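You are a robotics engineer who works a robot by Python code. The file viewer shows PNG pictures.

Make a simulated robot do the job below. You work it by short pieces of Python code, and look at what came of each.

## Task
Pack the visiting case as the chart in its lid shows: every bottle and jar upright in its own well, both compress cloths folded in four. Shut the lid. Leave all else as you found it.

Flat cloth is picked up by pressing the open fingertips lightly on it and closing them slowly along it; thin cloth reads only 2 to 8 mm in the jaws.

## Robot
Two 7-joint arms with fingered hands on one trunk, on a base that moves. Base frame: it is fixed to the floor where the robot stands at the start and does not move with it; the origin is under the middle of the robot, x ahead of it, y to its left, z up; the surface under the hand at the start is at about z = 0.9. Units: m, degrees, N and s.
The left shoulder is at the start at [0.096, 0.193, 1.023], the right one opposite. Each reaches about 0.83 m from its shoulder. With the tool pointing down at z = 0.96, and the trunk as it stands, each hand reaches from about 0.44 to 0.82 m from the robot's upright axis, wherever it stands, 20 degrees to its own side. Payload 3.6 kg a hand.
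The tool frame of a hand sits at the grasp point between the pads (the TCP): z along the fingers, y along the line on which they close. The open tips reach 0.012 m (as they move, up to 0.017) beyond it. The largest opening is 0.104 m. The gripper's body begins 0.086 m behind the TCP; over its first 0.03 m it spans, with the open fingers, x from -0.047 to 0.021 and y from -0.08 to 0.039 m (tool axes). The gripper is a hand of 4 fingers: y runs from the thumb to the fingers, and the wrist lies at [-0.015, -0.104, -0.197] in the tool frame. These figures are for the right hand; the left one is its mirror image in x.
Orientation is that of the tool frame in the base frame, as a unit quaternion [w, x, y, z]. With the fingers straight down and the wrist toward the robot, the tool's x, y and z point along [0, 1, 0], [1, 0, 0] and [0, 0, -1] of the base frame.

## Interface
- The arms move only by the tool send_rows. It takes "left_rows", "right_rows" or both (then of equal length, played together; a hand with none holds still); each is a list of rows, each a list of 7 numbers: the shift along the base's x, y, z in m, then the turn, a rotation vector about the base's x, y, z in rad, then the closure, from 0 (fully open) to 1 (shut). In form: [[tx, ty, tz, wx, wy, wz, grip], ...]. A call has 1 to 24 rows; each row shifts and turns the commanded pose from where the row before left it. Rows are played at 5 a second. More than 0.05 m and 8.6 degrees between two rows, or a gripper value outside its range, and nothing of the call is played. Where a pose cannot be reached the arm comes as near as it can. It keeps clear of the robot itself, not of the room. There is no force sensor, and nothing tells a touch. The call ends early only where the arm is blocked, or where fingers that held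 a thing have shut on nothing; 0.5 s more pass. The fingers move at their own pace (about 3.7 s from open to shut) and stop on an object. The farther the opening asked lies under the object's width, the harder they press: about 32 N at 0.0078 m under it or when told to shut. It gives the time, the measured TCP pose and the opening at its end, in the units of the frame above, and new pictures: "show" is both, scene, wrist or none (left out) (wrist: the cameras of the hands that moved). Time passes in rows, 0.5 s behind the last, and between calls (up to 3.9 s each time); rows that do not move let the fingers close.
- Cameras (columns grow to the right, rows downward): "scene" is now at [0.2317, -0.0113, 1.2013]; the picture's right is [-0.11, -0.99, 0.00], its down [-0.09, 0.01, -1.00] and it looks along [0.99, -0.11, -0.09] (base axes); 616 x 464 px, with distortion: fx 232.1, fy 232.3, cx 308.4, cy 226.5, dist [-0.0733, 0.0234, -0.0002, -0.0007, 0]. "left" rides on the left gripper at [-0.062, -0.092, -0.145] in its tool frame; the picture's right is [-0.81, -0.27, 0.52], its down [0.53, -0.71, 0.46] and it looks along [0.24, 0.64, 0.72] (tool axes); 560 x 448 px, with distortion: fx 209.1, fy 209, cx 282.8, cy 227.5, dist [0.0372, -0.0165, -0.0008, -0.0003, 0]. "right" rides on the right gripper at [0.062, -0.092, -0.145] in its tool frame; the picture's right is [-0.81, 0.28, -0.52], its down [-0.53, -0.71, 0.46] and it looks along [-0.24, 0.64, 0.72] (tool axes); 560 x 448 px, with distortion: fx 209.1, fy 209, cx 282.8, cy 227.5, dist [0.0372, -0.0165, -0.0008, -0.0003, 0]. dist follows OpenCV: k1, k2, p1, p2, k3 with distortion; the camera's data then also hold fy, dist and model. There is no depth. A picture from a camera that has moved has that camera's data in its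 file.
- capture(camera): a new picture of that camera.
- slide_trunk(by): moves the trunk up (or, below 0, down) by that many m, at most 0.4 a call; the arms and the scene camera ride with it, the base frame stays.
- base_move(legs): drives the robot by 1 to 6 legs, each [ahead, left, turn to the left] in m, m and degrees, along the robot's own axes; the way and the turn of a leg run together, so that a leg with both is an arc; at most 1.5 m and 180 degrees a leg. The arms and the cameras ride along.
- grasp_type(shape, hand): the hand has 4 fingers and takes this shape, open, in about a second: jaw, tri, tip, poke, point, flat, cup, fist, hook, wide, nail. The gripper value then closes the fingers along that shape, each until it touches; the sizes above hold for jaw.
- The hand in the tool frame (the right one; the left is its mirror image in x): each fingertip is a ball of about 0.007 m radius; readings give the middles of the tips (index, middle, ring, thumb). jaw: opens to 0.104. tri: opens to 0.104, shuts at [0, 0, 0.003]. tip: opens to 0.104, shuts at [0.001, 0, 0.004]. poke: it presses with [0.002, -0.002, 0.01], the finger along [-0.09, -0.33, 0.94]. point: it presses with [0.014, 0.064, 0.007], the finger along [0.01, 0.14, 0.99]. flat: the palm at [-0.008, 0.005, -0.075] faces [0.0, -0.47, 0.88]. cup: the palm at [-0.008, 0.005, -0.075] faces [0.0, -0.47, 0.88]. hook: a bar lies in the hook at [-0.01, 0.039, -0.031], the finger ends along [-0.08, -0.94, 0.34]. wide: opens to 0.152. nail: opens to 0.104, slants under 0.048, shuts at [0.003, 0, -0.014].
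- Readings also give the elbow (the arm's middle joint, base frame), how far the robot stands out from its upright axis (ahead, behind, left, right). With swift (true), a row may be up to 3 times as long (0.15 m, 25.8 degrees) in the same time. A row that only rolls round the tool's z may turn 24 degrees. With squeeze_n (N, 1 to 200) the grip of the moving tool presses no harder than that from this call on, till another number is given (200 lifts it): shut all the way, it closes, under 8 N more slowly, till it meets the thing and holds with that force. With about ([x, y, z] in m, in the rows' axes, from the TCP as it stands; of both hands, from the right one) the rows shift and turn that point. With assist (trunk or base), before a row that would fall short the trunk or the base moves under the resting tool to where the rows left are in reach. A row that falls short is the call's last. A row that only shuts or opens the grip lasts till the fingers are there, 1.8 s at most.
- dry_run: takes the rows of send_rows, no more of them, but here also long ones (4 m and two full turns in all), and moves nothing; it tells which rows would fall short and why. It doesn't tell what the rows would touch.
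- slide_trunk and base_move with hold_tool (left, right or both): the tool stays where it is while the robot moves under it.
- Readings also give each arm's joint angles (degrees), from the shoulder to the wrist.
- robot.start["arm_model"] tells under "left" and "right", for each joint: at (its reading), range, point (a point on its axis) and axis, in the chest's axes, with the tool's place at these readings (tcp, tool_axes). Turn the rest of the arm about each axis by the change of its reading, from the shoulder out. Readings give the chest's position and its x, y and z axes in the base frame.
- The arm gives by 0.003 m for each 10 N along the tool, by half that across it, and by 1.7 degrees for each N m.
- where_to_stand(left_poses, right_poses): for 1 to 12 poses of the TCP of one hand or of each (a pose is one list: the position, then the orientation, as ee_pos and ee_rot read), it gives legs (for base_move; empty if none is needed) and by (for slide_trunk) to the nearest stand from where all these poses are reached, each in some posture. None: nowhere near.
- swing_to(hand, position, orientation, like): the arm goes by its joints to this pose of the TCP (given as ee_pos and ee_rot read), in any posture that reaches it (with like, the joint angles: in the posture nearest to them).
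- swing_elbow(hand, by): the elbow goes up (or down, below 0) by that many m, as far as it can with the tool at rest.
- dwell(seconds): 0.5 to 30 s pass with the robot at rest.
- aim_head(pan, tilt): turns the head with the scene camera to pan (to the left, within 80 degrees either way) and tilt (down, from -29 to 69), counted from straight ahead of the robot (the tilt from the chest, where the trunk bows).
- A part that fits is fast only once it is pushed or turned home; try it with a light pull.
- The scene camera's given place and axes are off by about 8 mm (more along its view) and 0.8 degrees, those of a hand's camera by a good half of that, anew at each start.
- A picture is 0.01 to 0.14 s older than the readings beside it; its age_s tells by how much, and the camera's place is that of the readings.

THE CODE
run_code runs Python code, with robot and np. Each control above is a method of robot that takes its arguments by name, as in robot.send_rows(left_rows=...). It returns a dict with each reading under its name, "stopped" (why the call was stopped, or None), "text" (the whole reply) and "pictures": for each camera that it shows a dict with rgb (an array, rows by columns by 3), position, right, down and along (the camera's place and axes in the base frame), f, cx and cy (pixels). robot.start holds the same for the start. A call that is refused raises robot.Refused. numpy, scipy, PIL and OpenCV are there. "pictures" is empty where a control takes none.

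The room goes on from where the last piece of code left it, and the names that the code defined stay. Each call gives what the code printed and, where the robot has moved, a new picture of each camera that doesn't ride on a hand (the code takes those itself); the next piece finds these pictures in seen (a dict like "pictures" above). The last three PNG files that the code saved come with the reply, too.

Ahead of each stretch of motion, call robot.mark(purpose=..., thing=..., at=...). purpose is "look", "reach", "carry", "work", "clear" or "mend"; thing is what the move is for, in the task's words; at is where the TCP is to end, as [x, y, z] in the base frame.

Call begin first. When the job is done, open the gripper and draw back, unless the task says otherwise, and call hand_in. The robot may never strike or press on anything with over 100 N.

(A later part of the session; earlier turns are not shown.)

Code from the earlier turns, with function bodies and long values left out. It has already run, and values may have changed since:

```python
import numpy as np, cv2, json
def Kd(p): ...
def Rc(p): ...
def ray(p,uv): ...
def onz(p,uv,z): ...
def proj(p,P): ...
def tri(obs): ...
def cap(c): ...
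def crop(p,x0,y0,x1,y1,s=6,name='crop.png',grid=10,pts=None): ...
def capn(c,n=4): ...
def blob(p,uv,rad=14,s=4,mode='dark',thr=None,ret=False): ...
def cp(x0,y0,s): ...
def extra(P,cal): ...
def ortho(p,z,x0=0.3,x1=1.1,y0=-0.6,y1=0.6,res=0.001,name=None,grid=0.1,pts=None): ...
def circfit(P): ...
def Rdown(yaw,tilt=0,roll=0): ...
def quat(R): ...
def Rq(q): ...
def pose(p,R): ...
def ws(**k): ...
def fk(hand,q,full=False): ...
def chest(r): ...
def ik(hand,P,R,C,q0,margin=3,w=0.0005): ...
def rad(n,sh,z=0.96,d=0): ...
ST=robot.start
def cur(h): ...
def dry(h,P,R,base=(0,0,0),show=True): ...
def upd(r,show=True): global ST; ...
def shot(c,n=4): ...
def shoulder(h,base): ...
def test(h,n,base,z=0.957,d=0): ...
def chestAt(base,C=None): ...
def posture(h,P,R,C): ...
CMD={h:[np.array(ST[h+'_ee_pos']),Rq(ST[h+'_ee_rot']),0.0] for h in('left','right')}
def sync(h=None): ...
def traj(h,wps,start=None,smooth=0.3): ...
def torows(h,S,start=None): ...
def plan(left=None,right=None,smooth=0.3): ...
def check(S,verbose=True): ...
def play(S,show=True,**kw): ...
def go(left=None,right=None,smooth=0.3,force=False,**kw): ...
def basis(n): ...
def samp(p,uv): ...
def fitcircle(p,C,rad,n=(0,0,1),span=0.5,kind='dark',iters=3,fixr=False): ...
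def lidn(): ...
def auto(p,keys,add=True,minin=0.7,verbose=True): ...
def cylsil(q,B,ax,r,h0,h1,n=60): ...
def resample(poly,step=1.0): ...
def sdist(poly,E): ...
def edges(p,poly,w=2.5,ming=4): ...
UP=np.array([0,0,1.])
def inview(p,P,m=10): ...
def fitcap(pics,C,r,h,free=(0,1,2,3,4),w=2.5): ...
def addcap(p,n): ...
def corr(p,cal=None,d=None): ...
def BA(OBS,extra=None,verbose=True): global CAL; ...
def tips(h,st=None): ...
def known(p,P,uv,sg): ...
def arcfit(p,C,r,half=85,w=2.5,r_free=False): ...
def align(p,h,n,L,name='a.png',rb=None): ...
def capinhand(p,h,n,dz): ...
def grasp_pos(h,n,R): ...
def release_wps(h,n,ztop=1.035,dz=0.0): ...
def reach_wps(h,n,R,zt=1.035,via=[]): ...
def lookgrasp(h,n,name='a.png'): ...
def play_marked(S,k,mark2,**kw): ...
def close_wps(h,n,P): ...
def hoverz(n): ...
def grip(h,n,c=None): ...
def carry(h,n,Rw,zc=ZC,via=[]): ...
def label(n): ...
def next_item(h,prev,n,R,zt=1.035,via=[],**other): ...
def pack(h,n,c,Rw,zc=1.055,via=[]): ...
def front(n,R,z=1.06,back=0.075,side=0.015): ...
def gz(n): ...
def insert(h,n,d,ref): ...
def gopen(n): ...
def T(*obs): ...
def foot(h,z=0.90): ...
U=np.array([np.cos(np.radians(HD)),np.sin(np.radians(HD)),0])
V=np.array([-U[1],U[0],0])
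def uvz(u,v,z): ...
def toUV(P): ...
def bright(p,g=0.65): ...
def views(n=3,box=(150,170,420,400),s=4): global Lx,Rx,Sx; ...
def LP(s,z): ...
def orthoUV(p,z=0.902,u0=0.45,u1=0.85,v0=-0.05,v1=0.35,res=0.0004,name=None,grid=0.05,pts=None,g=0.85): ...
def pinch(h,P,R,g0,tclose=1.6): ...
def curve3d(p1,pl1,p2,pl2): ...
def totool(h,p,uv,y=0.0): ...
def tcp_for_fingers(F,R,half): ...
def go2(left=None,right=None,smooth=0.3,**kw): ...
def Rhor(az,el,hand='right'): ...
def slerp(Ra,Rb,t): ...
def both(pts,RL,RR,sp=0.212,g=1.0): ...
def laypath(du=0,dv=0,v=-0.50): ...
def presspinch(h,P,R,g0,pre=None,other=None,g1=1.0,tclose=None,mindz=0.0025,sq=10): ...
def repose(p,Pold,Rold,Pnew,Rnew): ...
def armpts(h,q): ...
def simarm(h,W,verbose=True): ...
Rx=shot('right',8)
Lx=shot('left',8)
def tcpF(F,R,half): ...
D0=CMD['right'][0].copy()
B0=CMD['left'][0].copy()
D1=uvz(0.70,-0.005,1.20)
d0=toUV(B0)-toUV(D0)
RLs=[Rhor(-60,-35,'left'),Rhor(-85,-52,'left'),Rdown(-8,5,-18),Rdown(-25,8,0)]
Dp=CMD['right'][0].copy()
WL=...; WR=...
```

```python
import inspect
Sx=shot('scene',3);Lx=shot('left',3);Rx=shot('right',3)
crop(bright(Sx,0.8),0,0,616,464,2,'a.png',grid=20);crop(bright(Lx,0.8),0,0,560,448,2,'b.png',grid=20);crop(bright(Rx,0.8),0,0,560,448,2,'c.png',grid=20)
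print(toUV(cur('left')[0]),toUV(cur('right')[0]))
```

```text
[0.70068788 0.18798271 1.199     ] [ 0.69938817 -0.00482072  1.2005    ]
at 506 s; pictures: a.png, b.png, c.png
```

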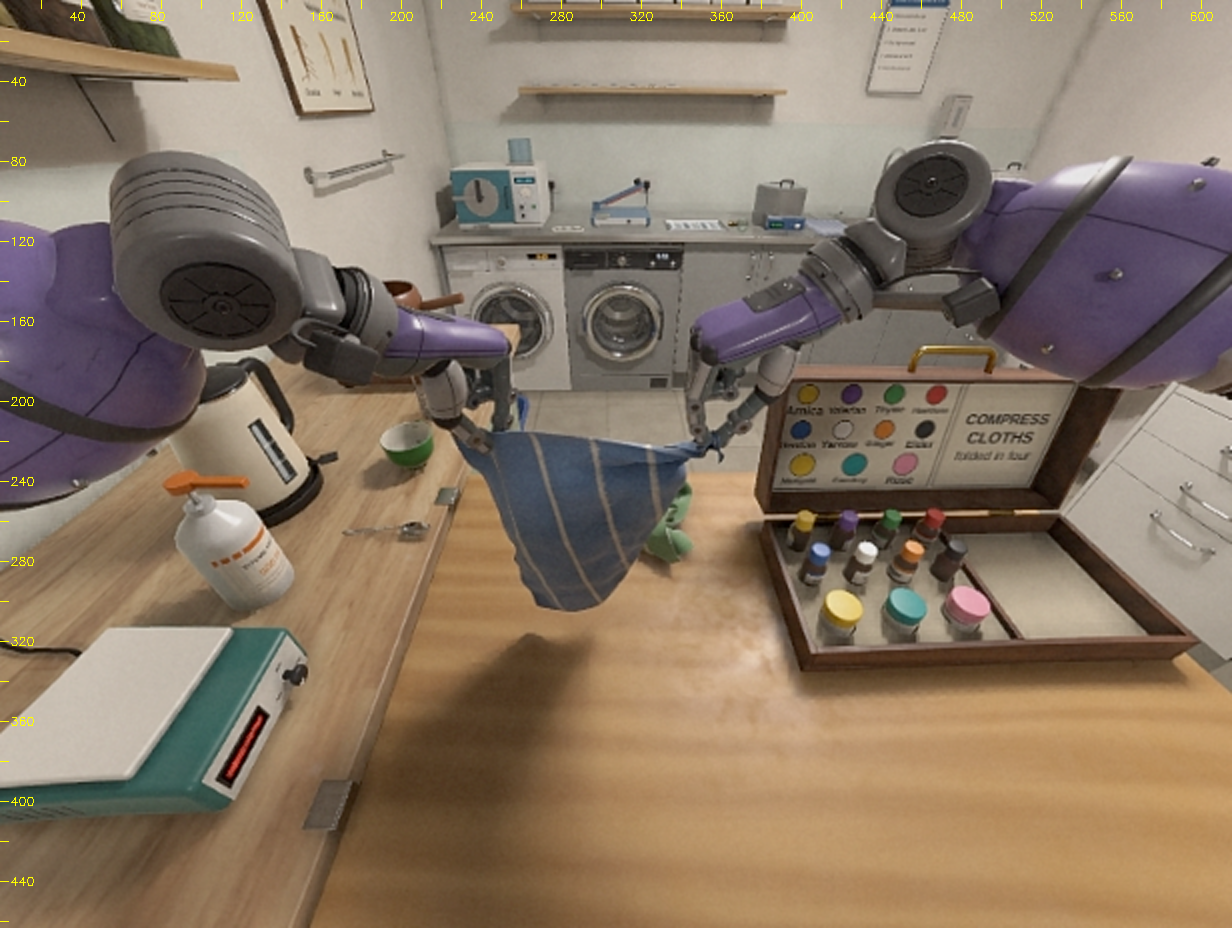

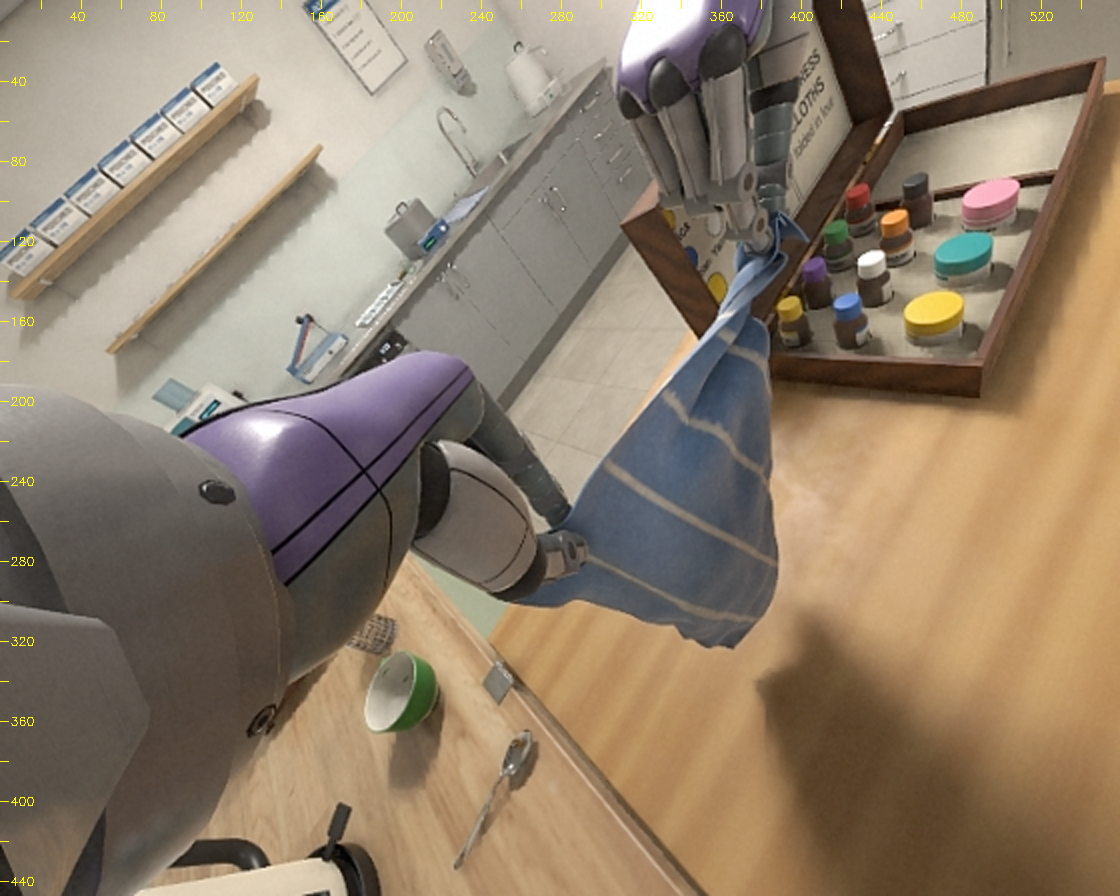

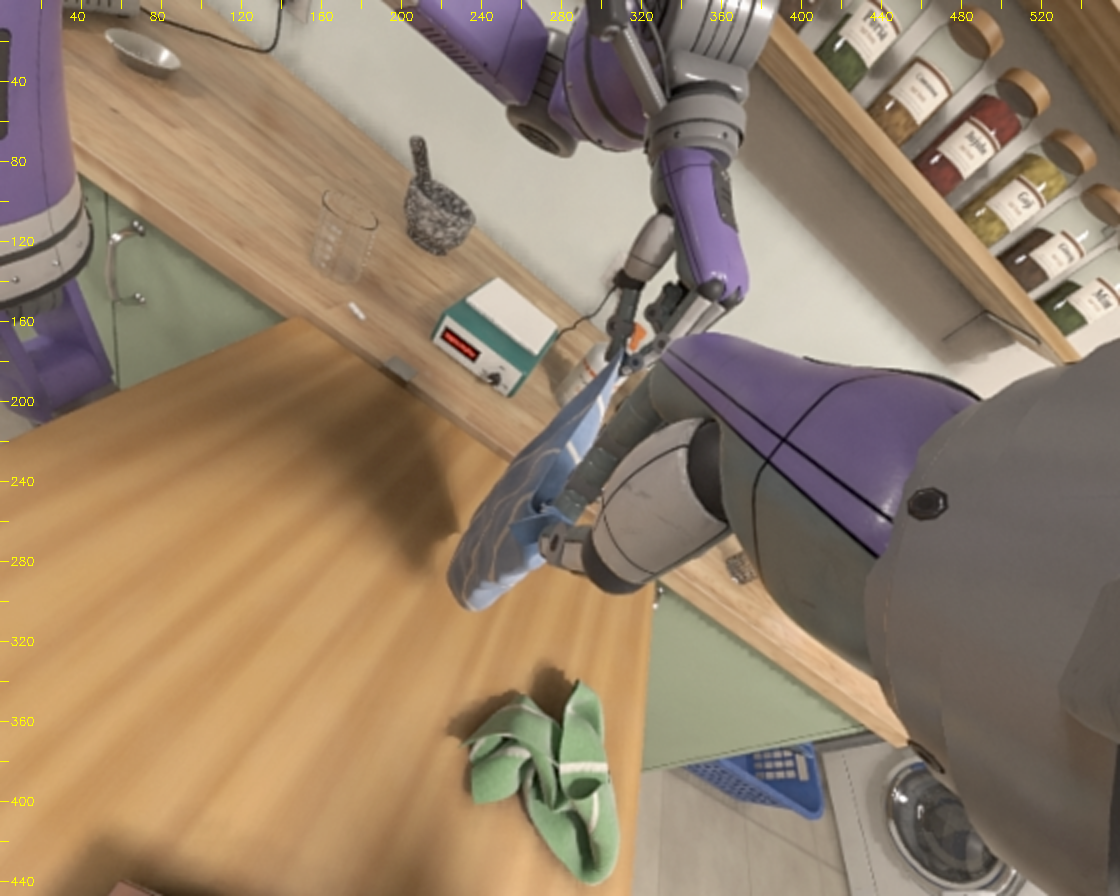

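```python
robot.mark(purpose='mend',thing='blue compress cloth',at=WR[-1][0].tolist())
go2(left=WL,right=WR)
views(3,box=(170,150,420,380),s=4)
```

```text
t=512.5 left at [0.6577 0.3067 1.199 ] err [ 1.2 -1.  -1. ] rot [ 0.1  0.2 -0.1] open 0.007 q [85.5, 53.9, -55.3, 119.7, 78.6, -68.9, 18.1] elb [0.375, 0.592, 1.259]
t=512.5 right at [0.6897 0.1167 1.2007] err [-0.5  0.1  0.7] rot [-0.2  0.   0. ] open 0.0121 q [131.3, 25.5, -108.6, 93.6, 110.1, -100.2, 156.9] elb [0.559, -0.119, 1.437]
at 513 s; pictures: scene, a.png, b.png, c.png
```

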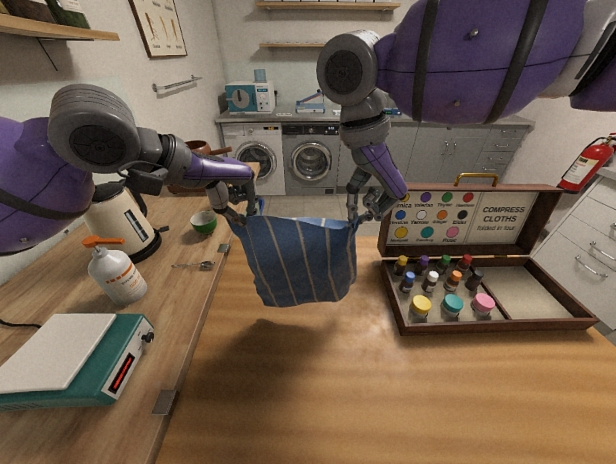

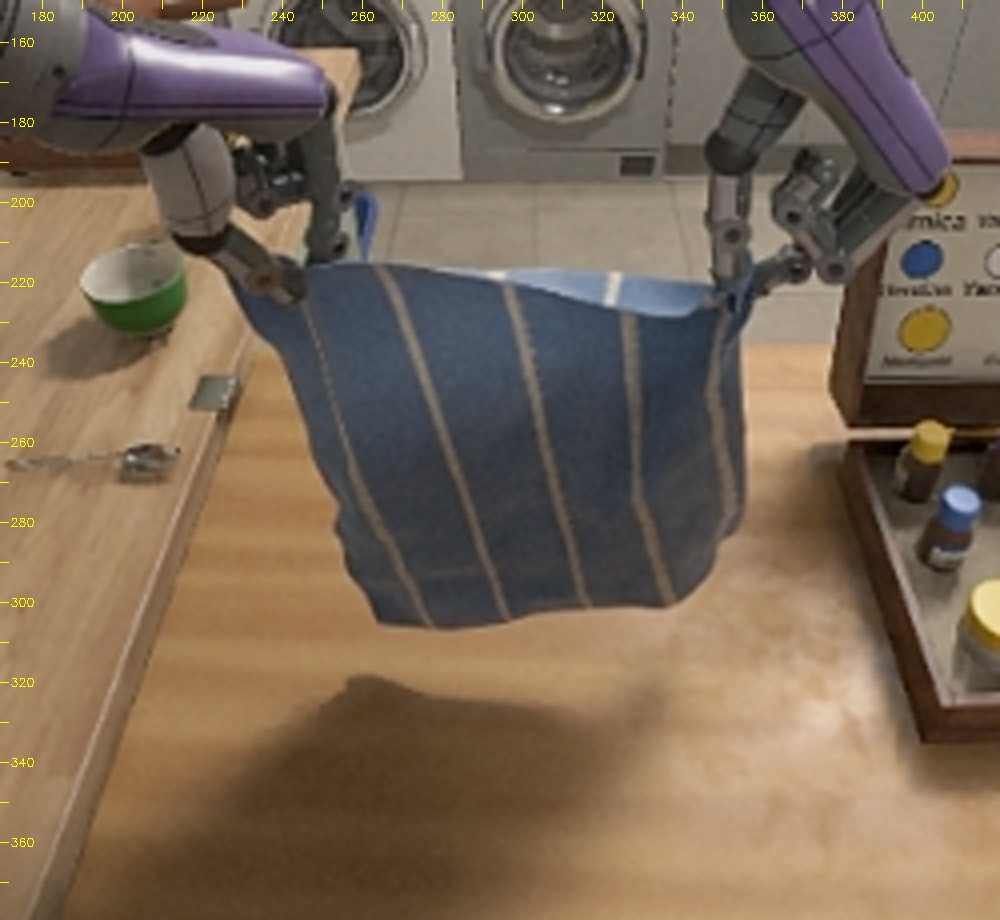

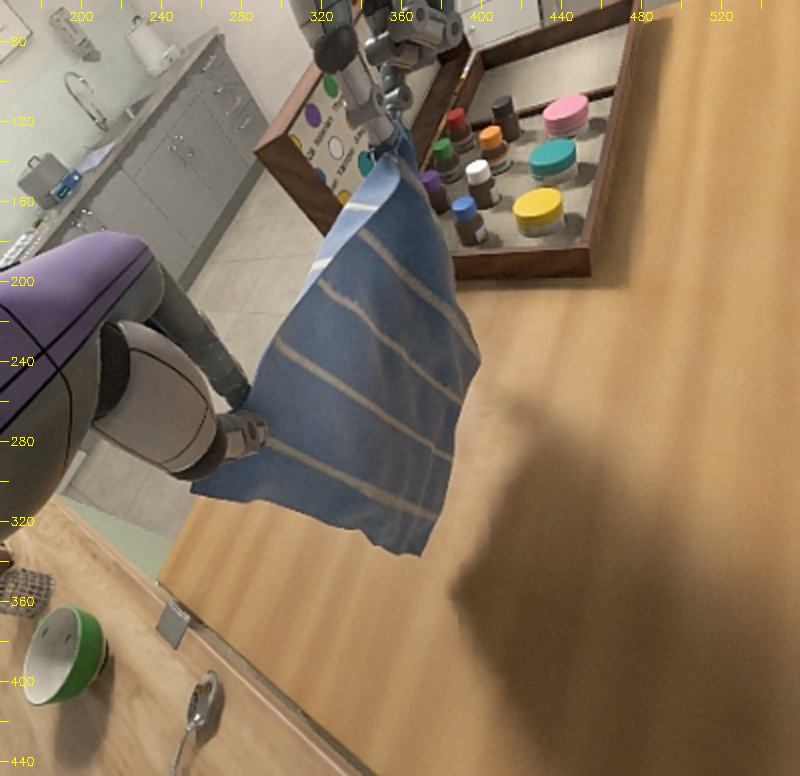

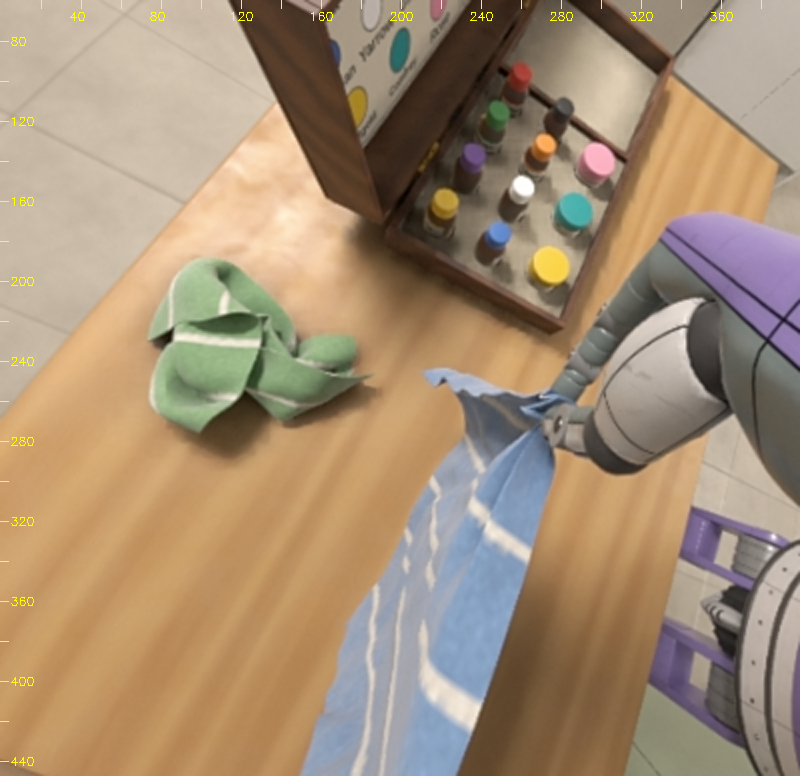

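```python
print(toUV(T((Sx,(263.5,305.5)),(Lx,(370,337)))))
print(toUV(T((Sx,(356,279)),(Rx,(212,247)))))
print(toUV(T((Sx,(227,220)),(Lx,(254,304)))))
crop(bright(Sx,0.7),320,195,380,310,9,'a.png');crop(bright(Lx,0.7),320,90,400,200,9,'b.png');crop(bright(Rx,0.7),200,230,300,340,9,'c.png')
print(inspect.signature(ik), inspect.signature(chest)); print(chest(ST)); print(robot.start['arm_model']['right'].keys())
print([ (j['range']) for j in robot.start['arm_model']['right']['joints']] if 'joints' in robot.start['arm_model']['right'] else robot.start['arm_model']['right'])
```

```text
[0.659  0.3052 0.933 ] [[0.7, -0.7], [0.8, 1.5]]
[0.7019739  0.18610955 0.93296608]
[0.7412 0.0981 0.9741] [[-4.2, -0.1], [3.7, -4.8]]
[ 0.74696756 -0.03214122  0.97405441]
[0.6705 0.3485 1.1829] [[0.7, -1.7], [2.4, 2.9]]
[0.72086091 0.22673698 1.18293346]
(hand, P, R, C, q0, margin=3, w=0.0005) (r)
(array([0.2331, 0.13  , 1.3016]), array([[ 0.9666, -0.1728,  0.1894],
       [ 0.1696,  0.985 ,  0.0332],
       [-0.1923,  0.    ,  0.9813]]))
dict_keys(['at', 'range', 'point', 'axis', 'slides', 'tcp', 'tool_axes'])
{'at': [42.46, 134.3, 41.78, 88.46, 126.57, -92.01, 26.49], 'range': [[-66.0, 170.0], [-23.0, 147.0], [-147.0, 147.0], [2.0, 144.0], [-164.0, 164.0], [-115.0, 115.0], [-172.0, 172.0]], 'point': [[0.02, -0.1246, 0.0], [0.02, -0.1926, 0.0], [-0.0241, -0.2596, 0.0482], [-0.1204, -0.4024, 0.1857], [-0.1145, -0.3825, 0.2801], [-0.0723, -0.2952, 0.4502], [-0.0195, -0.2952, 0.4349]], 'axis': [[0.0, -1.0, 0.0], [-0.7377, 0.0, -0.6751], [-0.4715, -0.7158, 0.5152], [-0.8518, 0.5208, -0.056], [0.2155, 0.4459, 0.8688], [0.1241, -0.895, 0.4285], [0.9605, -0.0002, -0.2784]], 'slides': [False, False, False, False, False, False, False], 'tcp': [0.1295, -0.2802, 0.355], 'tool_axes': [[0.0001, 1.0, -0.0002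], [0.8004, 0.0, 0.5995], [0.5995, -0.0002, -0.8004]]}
at 513 s; pictures: a.png, b.png, c.png
```

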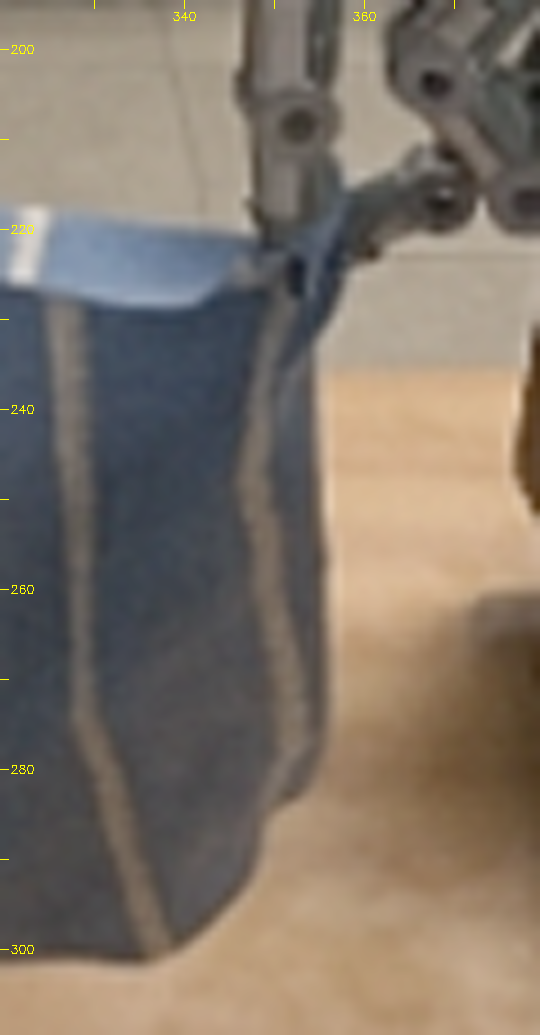

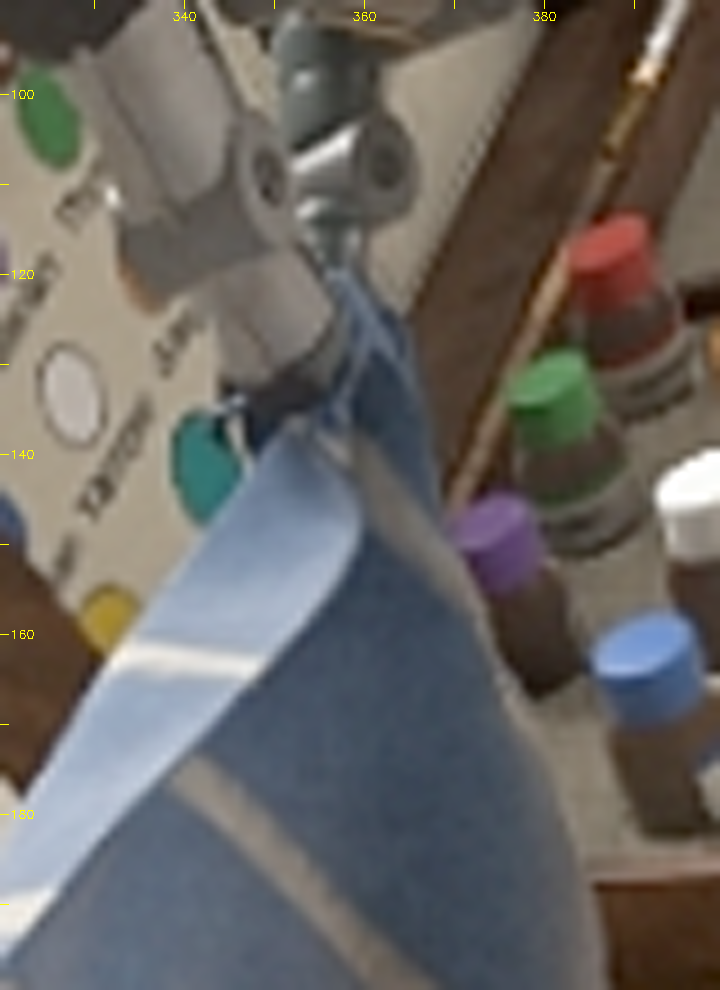

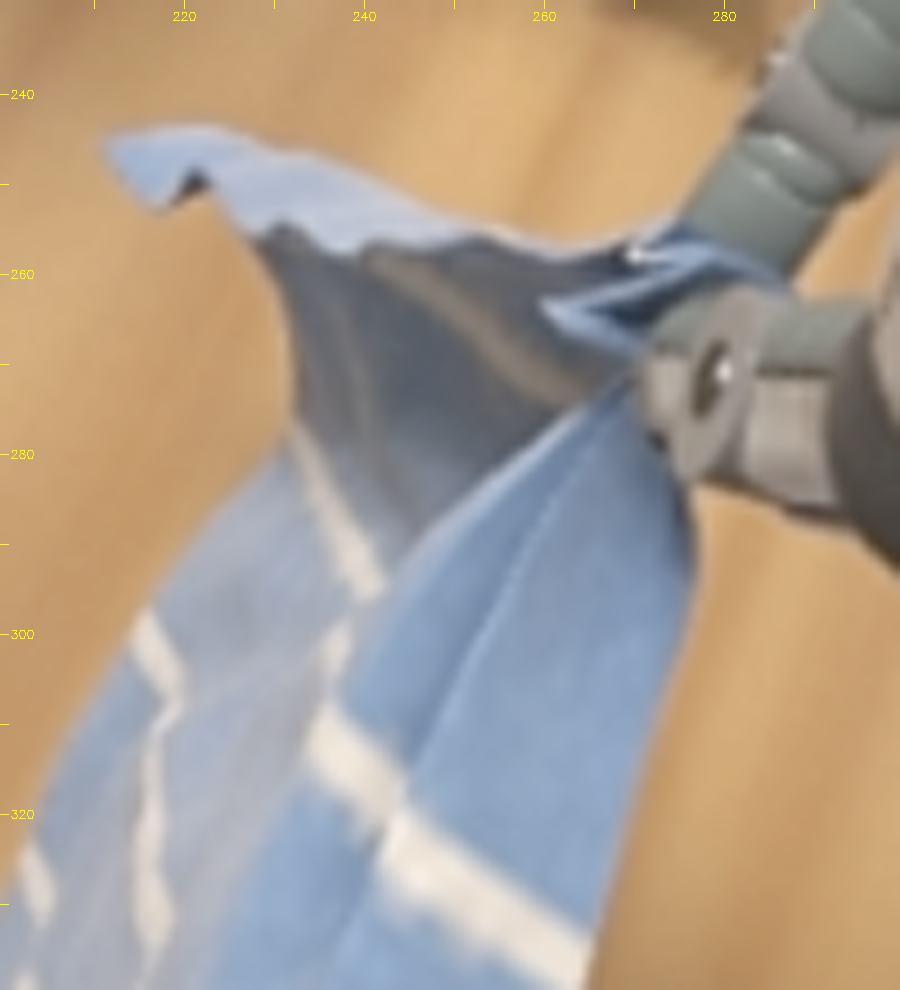

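```python
vL,vR=0.222,0.025
def foldpath(uh=0.752):
    L=[(uvz(uh,vL,1.163),Rdown(-30,10),1.0,1.0,1.0),(uvz(uh-0.027,vL,1.149),Rdown(-30,10),1.0,1.0,0.6),(uvz(uh-0.075,vL,1.115),Rdown(-30,8),1.0,1.0,0.6),(uvz(uh-0.14,vL,1.06),Rdown(-30,0),1.0,1.0,0.8),(uvz(uh-0.19,vL,1.008),Rdown(-30,-12),1.0,1.0,0.8)]
    R=[(uvz(uh-0.005,vR,1.137),Rdown(-80,-20),1.0,1.0,1.0),(uvz(uh-0.03,vR,1.123),Rdown(-80,-20),1.0,1.0,0.6),(uvz(uh-0.075,vR,1.090),Rdown(-78,-18),1.0,1.0,0.6),(uvz(uh-0.135,vR,1.037),Rdown(-74,-15),1.0,1.0,0.8),(uvz(uh-0.18,vR,0.99),Rdown(-70,-12),1.0,1.0,0.8)]
    return L,R
WL,WR=foldpath()
L2=[(uvz(0.605,vL,1.003),Rdown(-28,-16),1.0,1.0,0.7),(uvz(0.665,vL,0.978),Rdown(-25,-20),1.0,1.0,0.7),(uvz(0.735,vL,0.928),Rdown(-20,-20),1.0,1.0,0.9)]
R2=[(uvz(0.60,vR,0.988),Rdown(-70,-12),1.0,1.0,0.7),(uvz(0.648,vR,0.968),Rdown(-70,-12),1.0,1.0,0.7),(uvz(0.708,vR,0.928),Rdown(-70,-12),1.0,1.0,0.9)]
print(check(plan(WL+L2,WR+R2)))
simarm('left',WL+L2);simarm('right',WR+R2)
```

```text
DRY 32 rows: right hand would fall short: row 10 (row 10: joint 3, 7 at its end (1 is at the shoulder); short by 0.01 m and 1.0 degrees; another posture of the arm reaches the last pose; with assist the robot looks for a place from which the rows are in reach)
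left fingertips at the last pose, as now bent (base frame): [[0.69, 0.342, 0.922], [0.706, 0.346, 0.983], [0.712, 0.363, 0.991], [0.679, 0.348, 0.929]]
right fingertips at the last pose, as now bent (base frame): [[0.696, 0.141, 0.925], [0.689, 0.135, 0.987], [0.672, 0.13, 0.993], [0.689, 0.154, 0.929]]
False
0 [ 85.  54. -55. 119.  78. -68.  18.] 0.0 elb [0.372 0.594 1.258] fore [0.447 0.544 1.296] wrist [0.556 0.401 1.373]
2 [ 83.  55. -56. 116.  77. -66.  16.] 0.0 elb [0.37  0.594 1.253] fore [0.449 0.549 1.287] wrist [0.57  0.413 1.359]
4 [ 82.  55. -57. 112.  75. -64.  14.] 0.0 elb [0.37  0.593 1.247] fore [0.453 0.554 1.277] wrist [0.585 0.426 1.345]
6 [ 80.  56. -57. 114.  74. -63.  15.] 0.0 elb [0.362 0.597 1.243] fore [0.446 0.557 1.271] wrist [0.58  0.429 1.333]
8 [ 78.  59. -57. 119.  73. -62.  17.] 0.0 elb [0.347 0.603 1.241] fore [0.43  0.56  1.266] wrist [0.56  0.425 1.322]
10 [ 75.  62. -58. 125.  69. -61.  22.] 0.0 elb [0.327 0.611 1.238] fore [0.408 0.562 1.257] wrist [0.533 0.418 1.303]
12 [ 72.  65. -60. 131.  66. -61.  25.] 0.0 elb [0.314 0.615 1.235] fore [0.392 0.56  1.248] wrist [0.509 0.407 1.284]
14 [ 69.  66. -62. 136.  62. -64.  29.] 0.0 elb [0.306 0.617 1.23 ] fore [0.381 0.556 1.238] wrist [0.489 0.395 1.265]
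16 [ 68.  65. -65. 138.  60. -68.  32.] 0.0 elb [0.307 0.614 1.222] fore [0.379 0.549 1.226] wrist [0.477 0.381 1.247]
18 [ 66.  63. -68. 139.  58. -73.  34.] 0.0 elb [0.315 0.609 1.211] fore [0.382 0.539 1.211] wrist [0.471 0.366 1.23 ]
20 [ 67.  59. -69. 135.  59. -76.  34.] 0.0 elb [0.33  0.601 1.204] fore [0.398 0.532 1.204] wrist [0.489 0.359 1.222]
22 [ 69.  55. -69. 129.  61. -78.  32.] 0.0 elb [0.349 0.591 1.2  ] fore [0.42  0.526 1.201] wrist [0.52  0.359 1.221]
24 [ 70.  51. -70. 120.  62. -78.  29.] 0.0 elb [0.37  0.578 1.194] fore [0.446 0.518 1.193] wrist [0.559 0.36  1.21 ]
26 [ 71.  46. -71. 110.  63. -78.  25.] 0.0 elb [0.389 0.562 1.188] fore [0.471 0.51  1.184] wrist [0.598 0.361 1.196]
28 [ 71.  42. -72. 100.  61. -75.  23.] 0.0 elb [0.403 0.548 1.18 ] fore [0.488 0.503 1.17 ] wrist [0.628 0.366 1.174]
30 [ 71.  38. -72.  91.  61. -72.  20.] 0.0 elb [0.417 0.531 1.172] fore [0.505 0.494 1.158] wrist [0.656 0.37  1.153]
31 [ 71.  37. -72.  89.  61. -72.  19.] 0.0 elb [0.419 0.528 1.171] fore [0.508 0.492 1.156] wrist [0.662 0.371 1.149]
0 [ 131.   25. -109.   93.  110. -100.  156.] 0.0 elb [ 0.561 -0.117  1.434] fore [ 0.615 -0.037  1.437] wrist [0.675 0.148 1.417]
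2 [ 127.   22. -110.   89.  107.  -97.  154.] 0.0 elb [ 0.571 -0.1    1.421] fore [ 0.626 -0.021  1.42 ] wrist [0.69  0.162 1.393]
4 [ 124.   19. -111.   84.  105.  -95.  150.] 0.0 elb [ 0.579 -0.081  1.406] fore [ 0.637 -0.004  1.401] wrist [0.705 0.177 1.367]
6 [ 123.   19. -111.   85.  104.  -93.  151.] 0.0 elb [ 0.581 -0.079  1.399] fore [ 6.370e-01 -1.000e-03  1.391e+00] wrist [0.701 0.18  1.352]
8 [ 123.   20. -112.   91.  103.  -92.  155.] 0.0 elb [ 0.581 -0.087  1.398] fore [ 0.632 -0.006  1.386] wrist [0.682 0.178 1.34 ]
10 [ 122.   21. -113.   99.  101.  -90.  161.] 0.0 elb [ 0.581 -0.093  1.395] fore [ 0.623 -0.008  1.376] wrist [0.651 0.177 1.318]
12 [ 121.   21. -115.  106.   99.  -88.  166.] 0.0 elb [ 0.583 -0.094  1.389] fore [ 0.614 -0.006  1.363] wrist [0.62  0.176 1.293]
14 [ 131.   13. -130.  113.  105.  -73.  169.] 0.0 elb [ 0.567 -0.057  1.435] fore [0.592 0.022 1.386] wrist [0.587 0.176 1.265]
16 [ 140.   -1. -144.  117.  113.  -54.  169.] 0.0 elb [0.535 0.011 1.476] fore [0.56  0.073 1.405] wrist [0.559 0.176 1.239]
18 [ 138.   -4. -144.  117.  113.  -53.  169.] 0.015 elb [0.537 0.028 1.465] fore [0.557 0.087 1.391] wrist [0.547 0.182 1.221]
20 [ 136.   -4. -144.  116.  111.  -54.  169.] 0.018 elb [0.543 0.029 1.455] fore [0.562 0.088 1.381] wrist [0.55  0.185 1.211]
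22 [ 134.   -3. -144.  114.  109.  -56.  169.] 0.011 elb [0.55  0.023 1.446] fore [0.571 0.084 1.374] wrist [0.561 0.185 1.206]
24 [ 130.   -1. -144.  110.  105.  -58.  169.] 0.002 elb [0.561 0.017 1.428] fore [0.584 0.079 1.357] wrist [0.577 0.186 1.193]
26 [ 126.   -0. -144.  103.  104.  -59.  166.] 0.0 elb [0.571 0.014 1.407] fore [0.599 0.076 1.339] wrist [0.602 0.19  1.18 ]
28 [ 121.   -0. -144.   96.  103.  -61.  161.] 0.0 elb [0.579 0.013 1.383] fore [0.614 0.076 1.318] wrist [0.628 0.195 1.163]
30 [ 117.   -0. -144.   88.  103.  -62.  157.] 0.0 elb [0.585 0.016 1.359] fore [0.625 0.077 1.297] wrist [0.653 0.199 1.146]
31 [ 116.   -0. -144.   86.  103.  -62.  156.] 0.0 elb [0.585 0.016 1.354] fore [0.627 0.078 1.293] wrist [0.658 0.2   1.143]
at 513 s; pictures: scene
```

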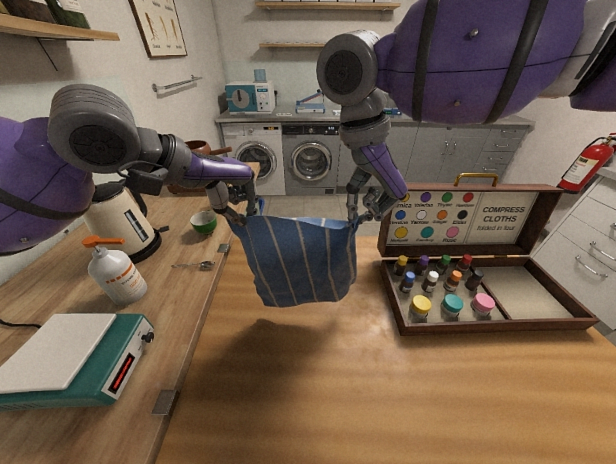

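```python
ys=[-80,-74,-66,-56,-48]
WL,WR=foldpath()
WR=[(P,Rdown(y,t),g,s,tm) for (P,_,g,s,tm),y,t in zip(WR,ys,[-20,-20,-20,-18,-16])]
R2=[(uvz(0.60,vR,0.988),Rdown(-52,-16),1.0,1.0,0.7),(uvz(0.648,vR,0.968),Rdown(-60,-14),1.0,1.0,0.7),(uvz(0.708,vR,0.928),Rdown(-68,-12),1.0,1.0,0.9)]
ok=check(plan(WL+L2,WR+R2)); print(ok)
if ok:
    robot.mark(purpose='work',thing='blue compress cloth',at=WR[-1][0].tolist())
    go2(left=WL,right=WR)
    views(3,box=(170,190,420,420),s=4)
    orthoUV(Sx,0.90,0.5,0.85,-0.1,0.33,0.0005,'c.png')
```

```text
True
t=517.4 left at [0.5163 0.3158 1.007 ] err [ 1.4 -0.4 -1. ] rot [ 0.  -0.1 -0.2] open 0.007 q [66.6, 61.5, -70.2, 139.1, 56.9, -73.9, 35.3] elb [0.32, 0.606, 1.208]
t=517.4 right at [0.5581 0.1243 0.9904] err [-0.9  0.4  0.4] rot [-0.   0.1  0. ] open 0.0121 q [114.3, 20.8, -122.0, 126.9, 77.4, -81.1, 164.2] elb [0.592, -0.091, 1.351]
at 517 s; pictures: scene, a.png, b.png, c.png
```

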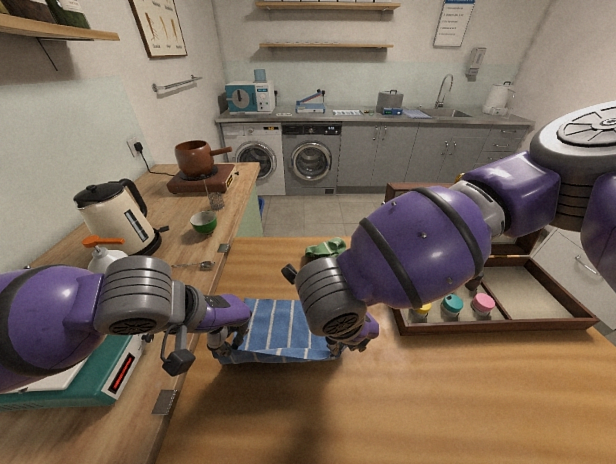

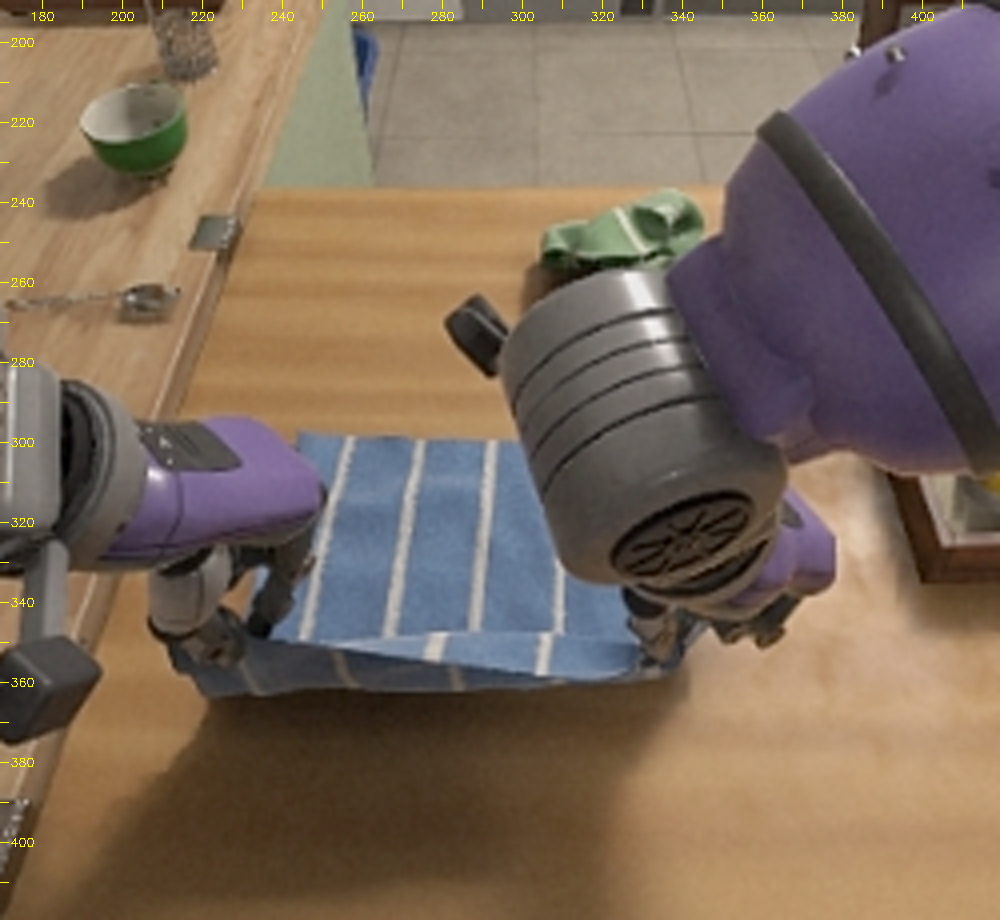

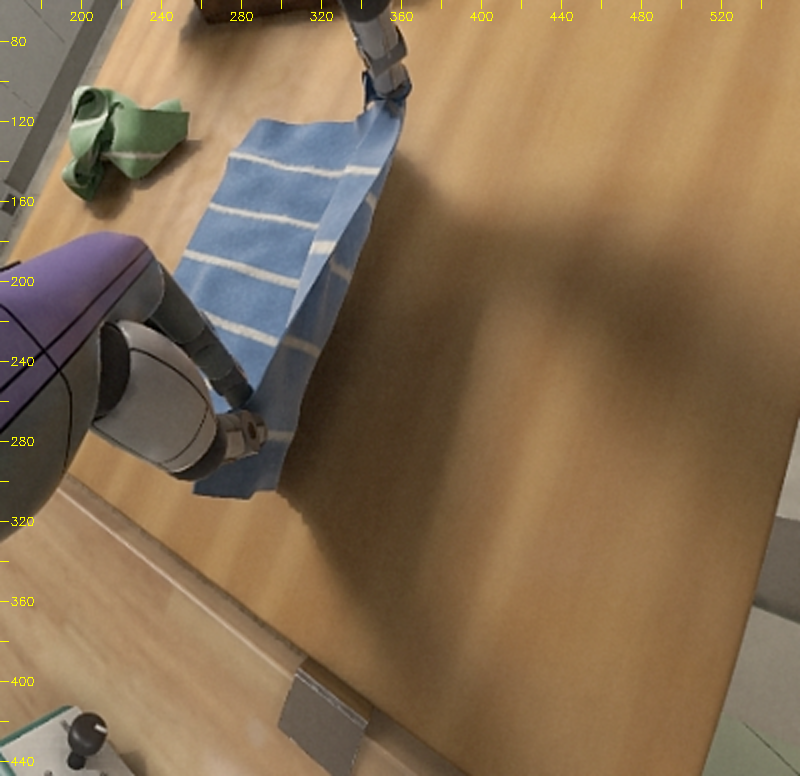

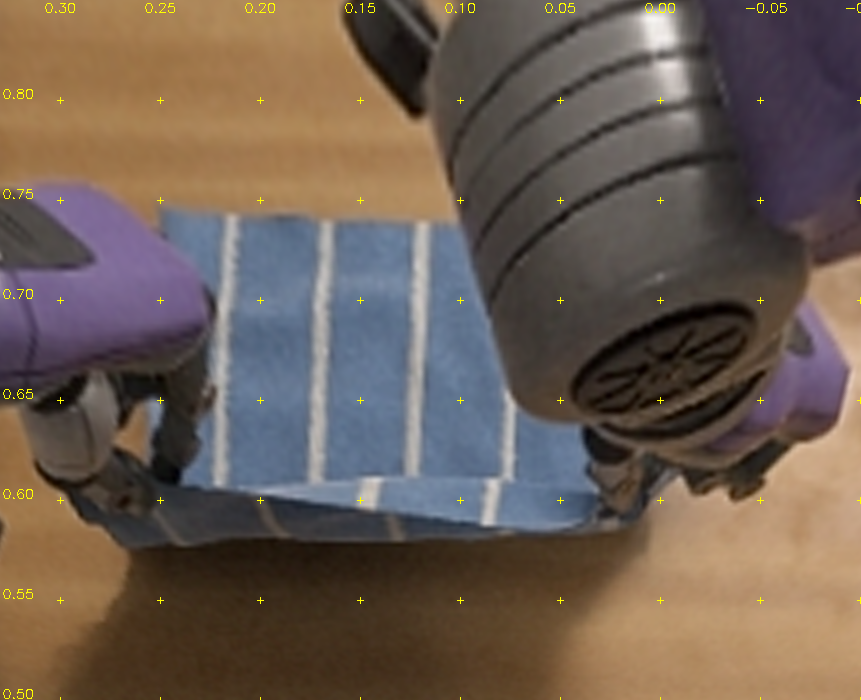

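```python
orthoUV(Lx,0.90,0.5,0.85,-0.1,0.33,0.0005,'a.png');orthoUV(Rx,0.90,0.5,0.85,-0.1,0.33,0.0005,'b.png')
crop(bright(Rx,0.8),60,160,340,448,3,'c.png',grid=20)
```

```text
at 517 s; pictures: a.png, b.png, c.png
```

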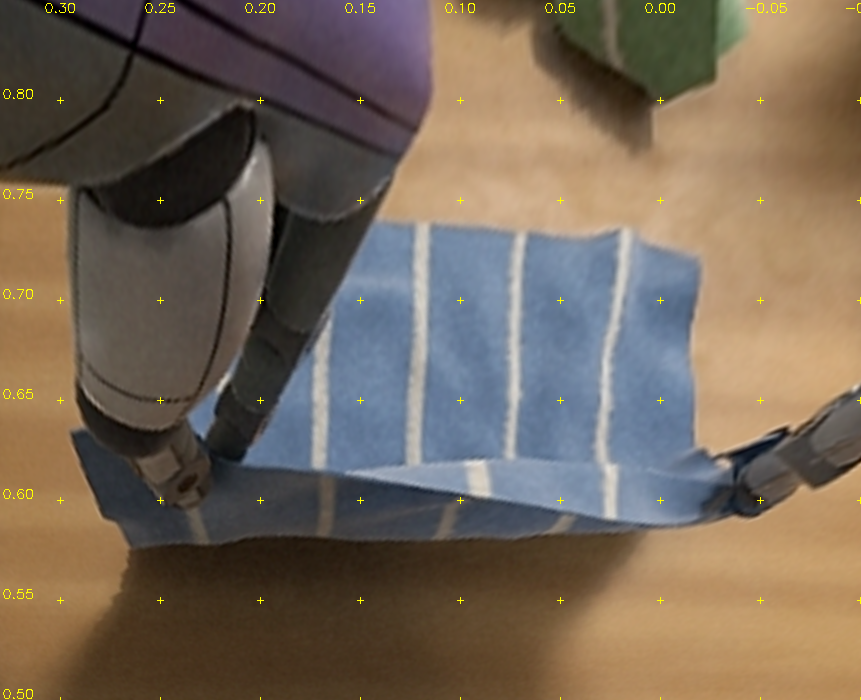

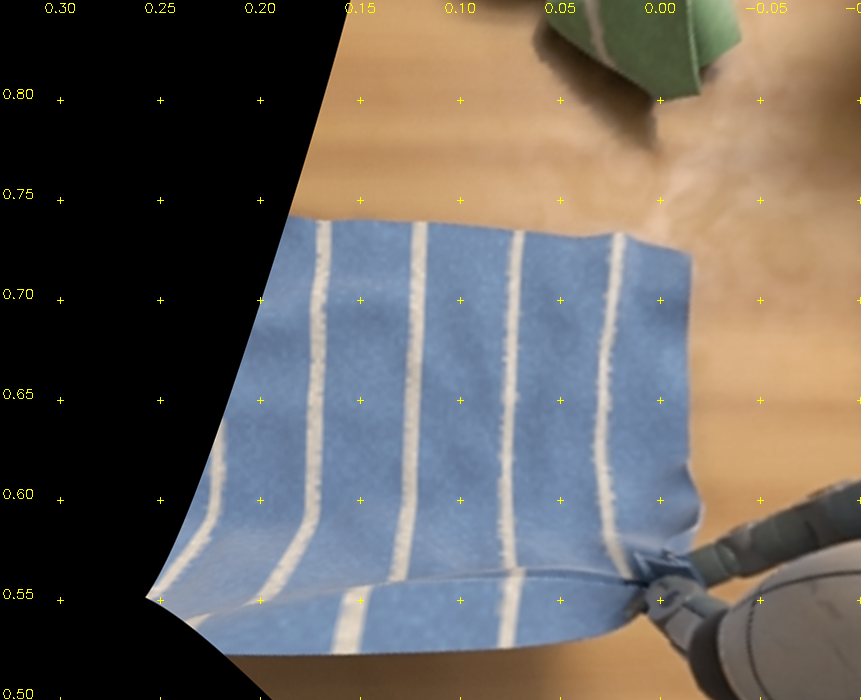

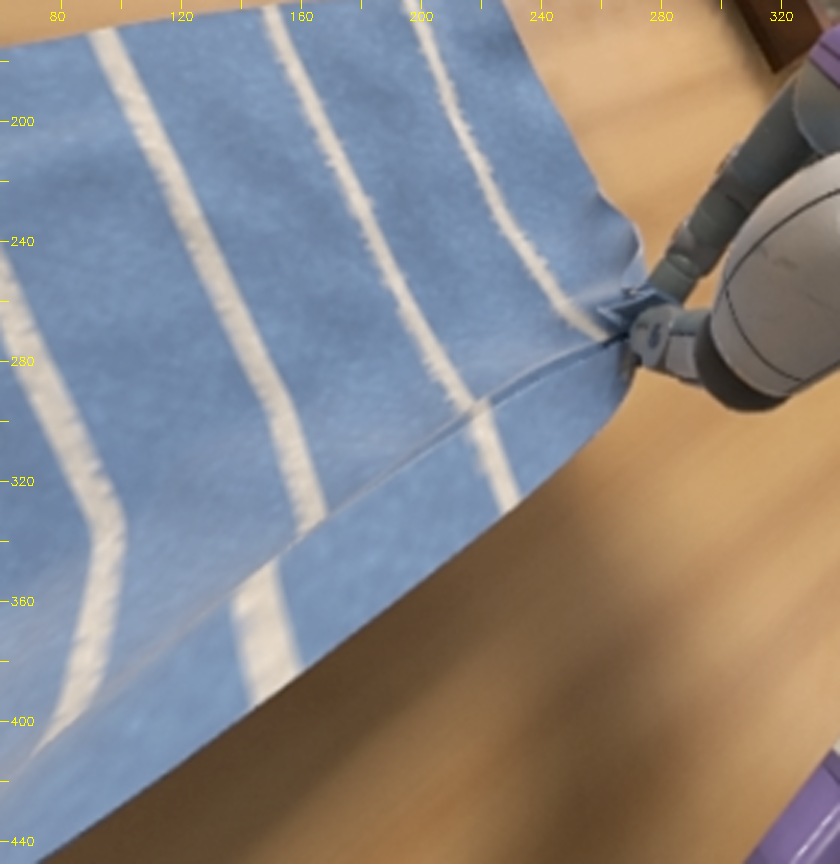

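```python
L2=[(uvz(0.605,0.220,1.003),Rdown(-28,-16),1.0,1.0,0.7),(uvz(0.665,0.217,0.978),Rdown(-22,-20),1.0,1.0,0.7),(uvz(0.727,0.214,0.926),Rdown(-12,-22),1.0,1.0,1.0)]
R2=[(uvz(0.60,0.023,0.988),Rdown(-54,-16),1.0,1.0,0.7),(uvz(0.645,0.020,0.966),Rdown(-66,-14),1.0,1.0,0.7),(uvz(0.695,0.017,0.924),Rdown(-80,-12),1.0,1.0,1.0)]
robot.mark(purpose='work',thing='blue compress cloth',at=R2[-1][0].tolist())
go2(left=L2,right=R2)
views(3,box=(190,220,420,400),s=4)
orthoUV(Sx,0.905,0.5,0.85,-0.1,0.33,0.0005,'a.png')
```

```text
t=520.6 left at [0.6794 0.3358 0.9245] err [ 0.6 -1.2 -1.5] rot [-0.1  0.1 -0.1] open 0.0072 q [70.8, 35.9, -73.0, 89.6, 58.6, -75.0, 29.5] elb [0.425, 0.522, 1.168]
t=520.6 right at [0.6809 0.1372 0.9243] err [-0.6 -0.2  0.3] rot [-0.1  0.1 -0.1] open 0.0121 q [102.2, 12.8, -121.6, 87.3, 85.9, -83.0, 165.9] elb [0.599, -0.047, 1.287]
at 522 s; pictures: scene, b.png, c.png, a.png
```

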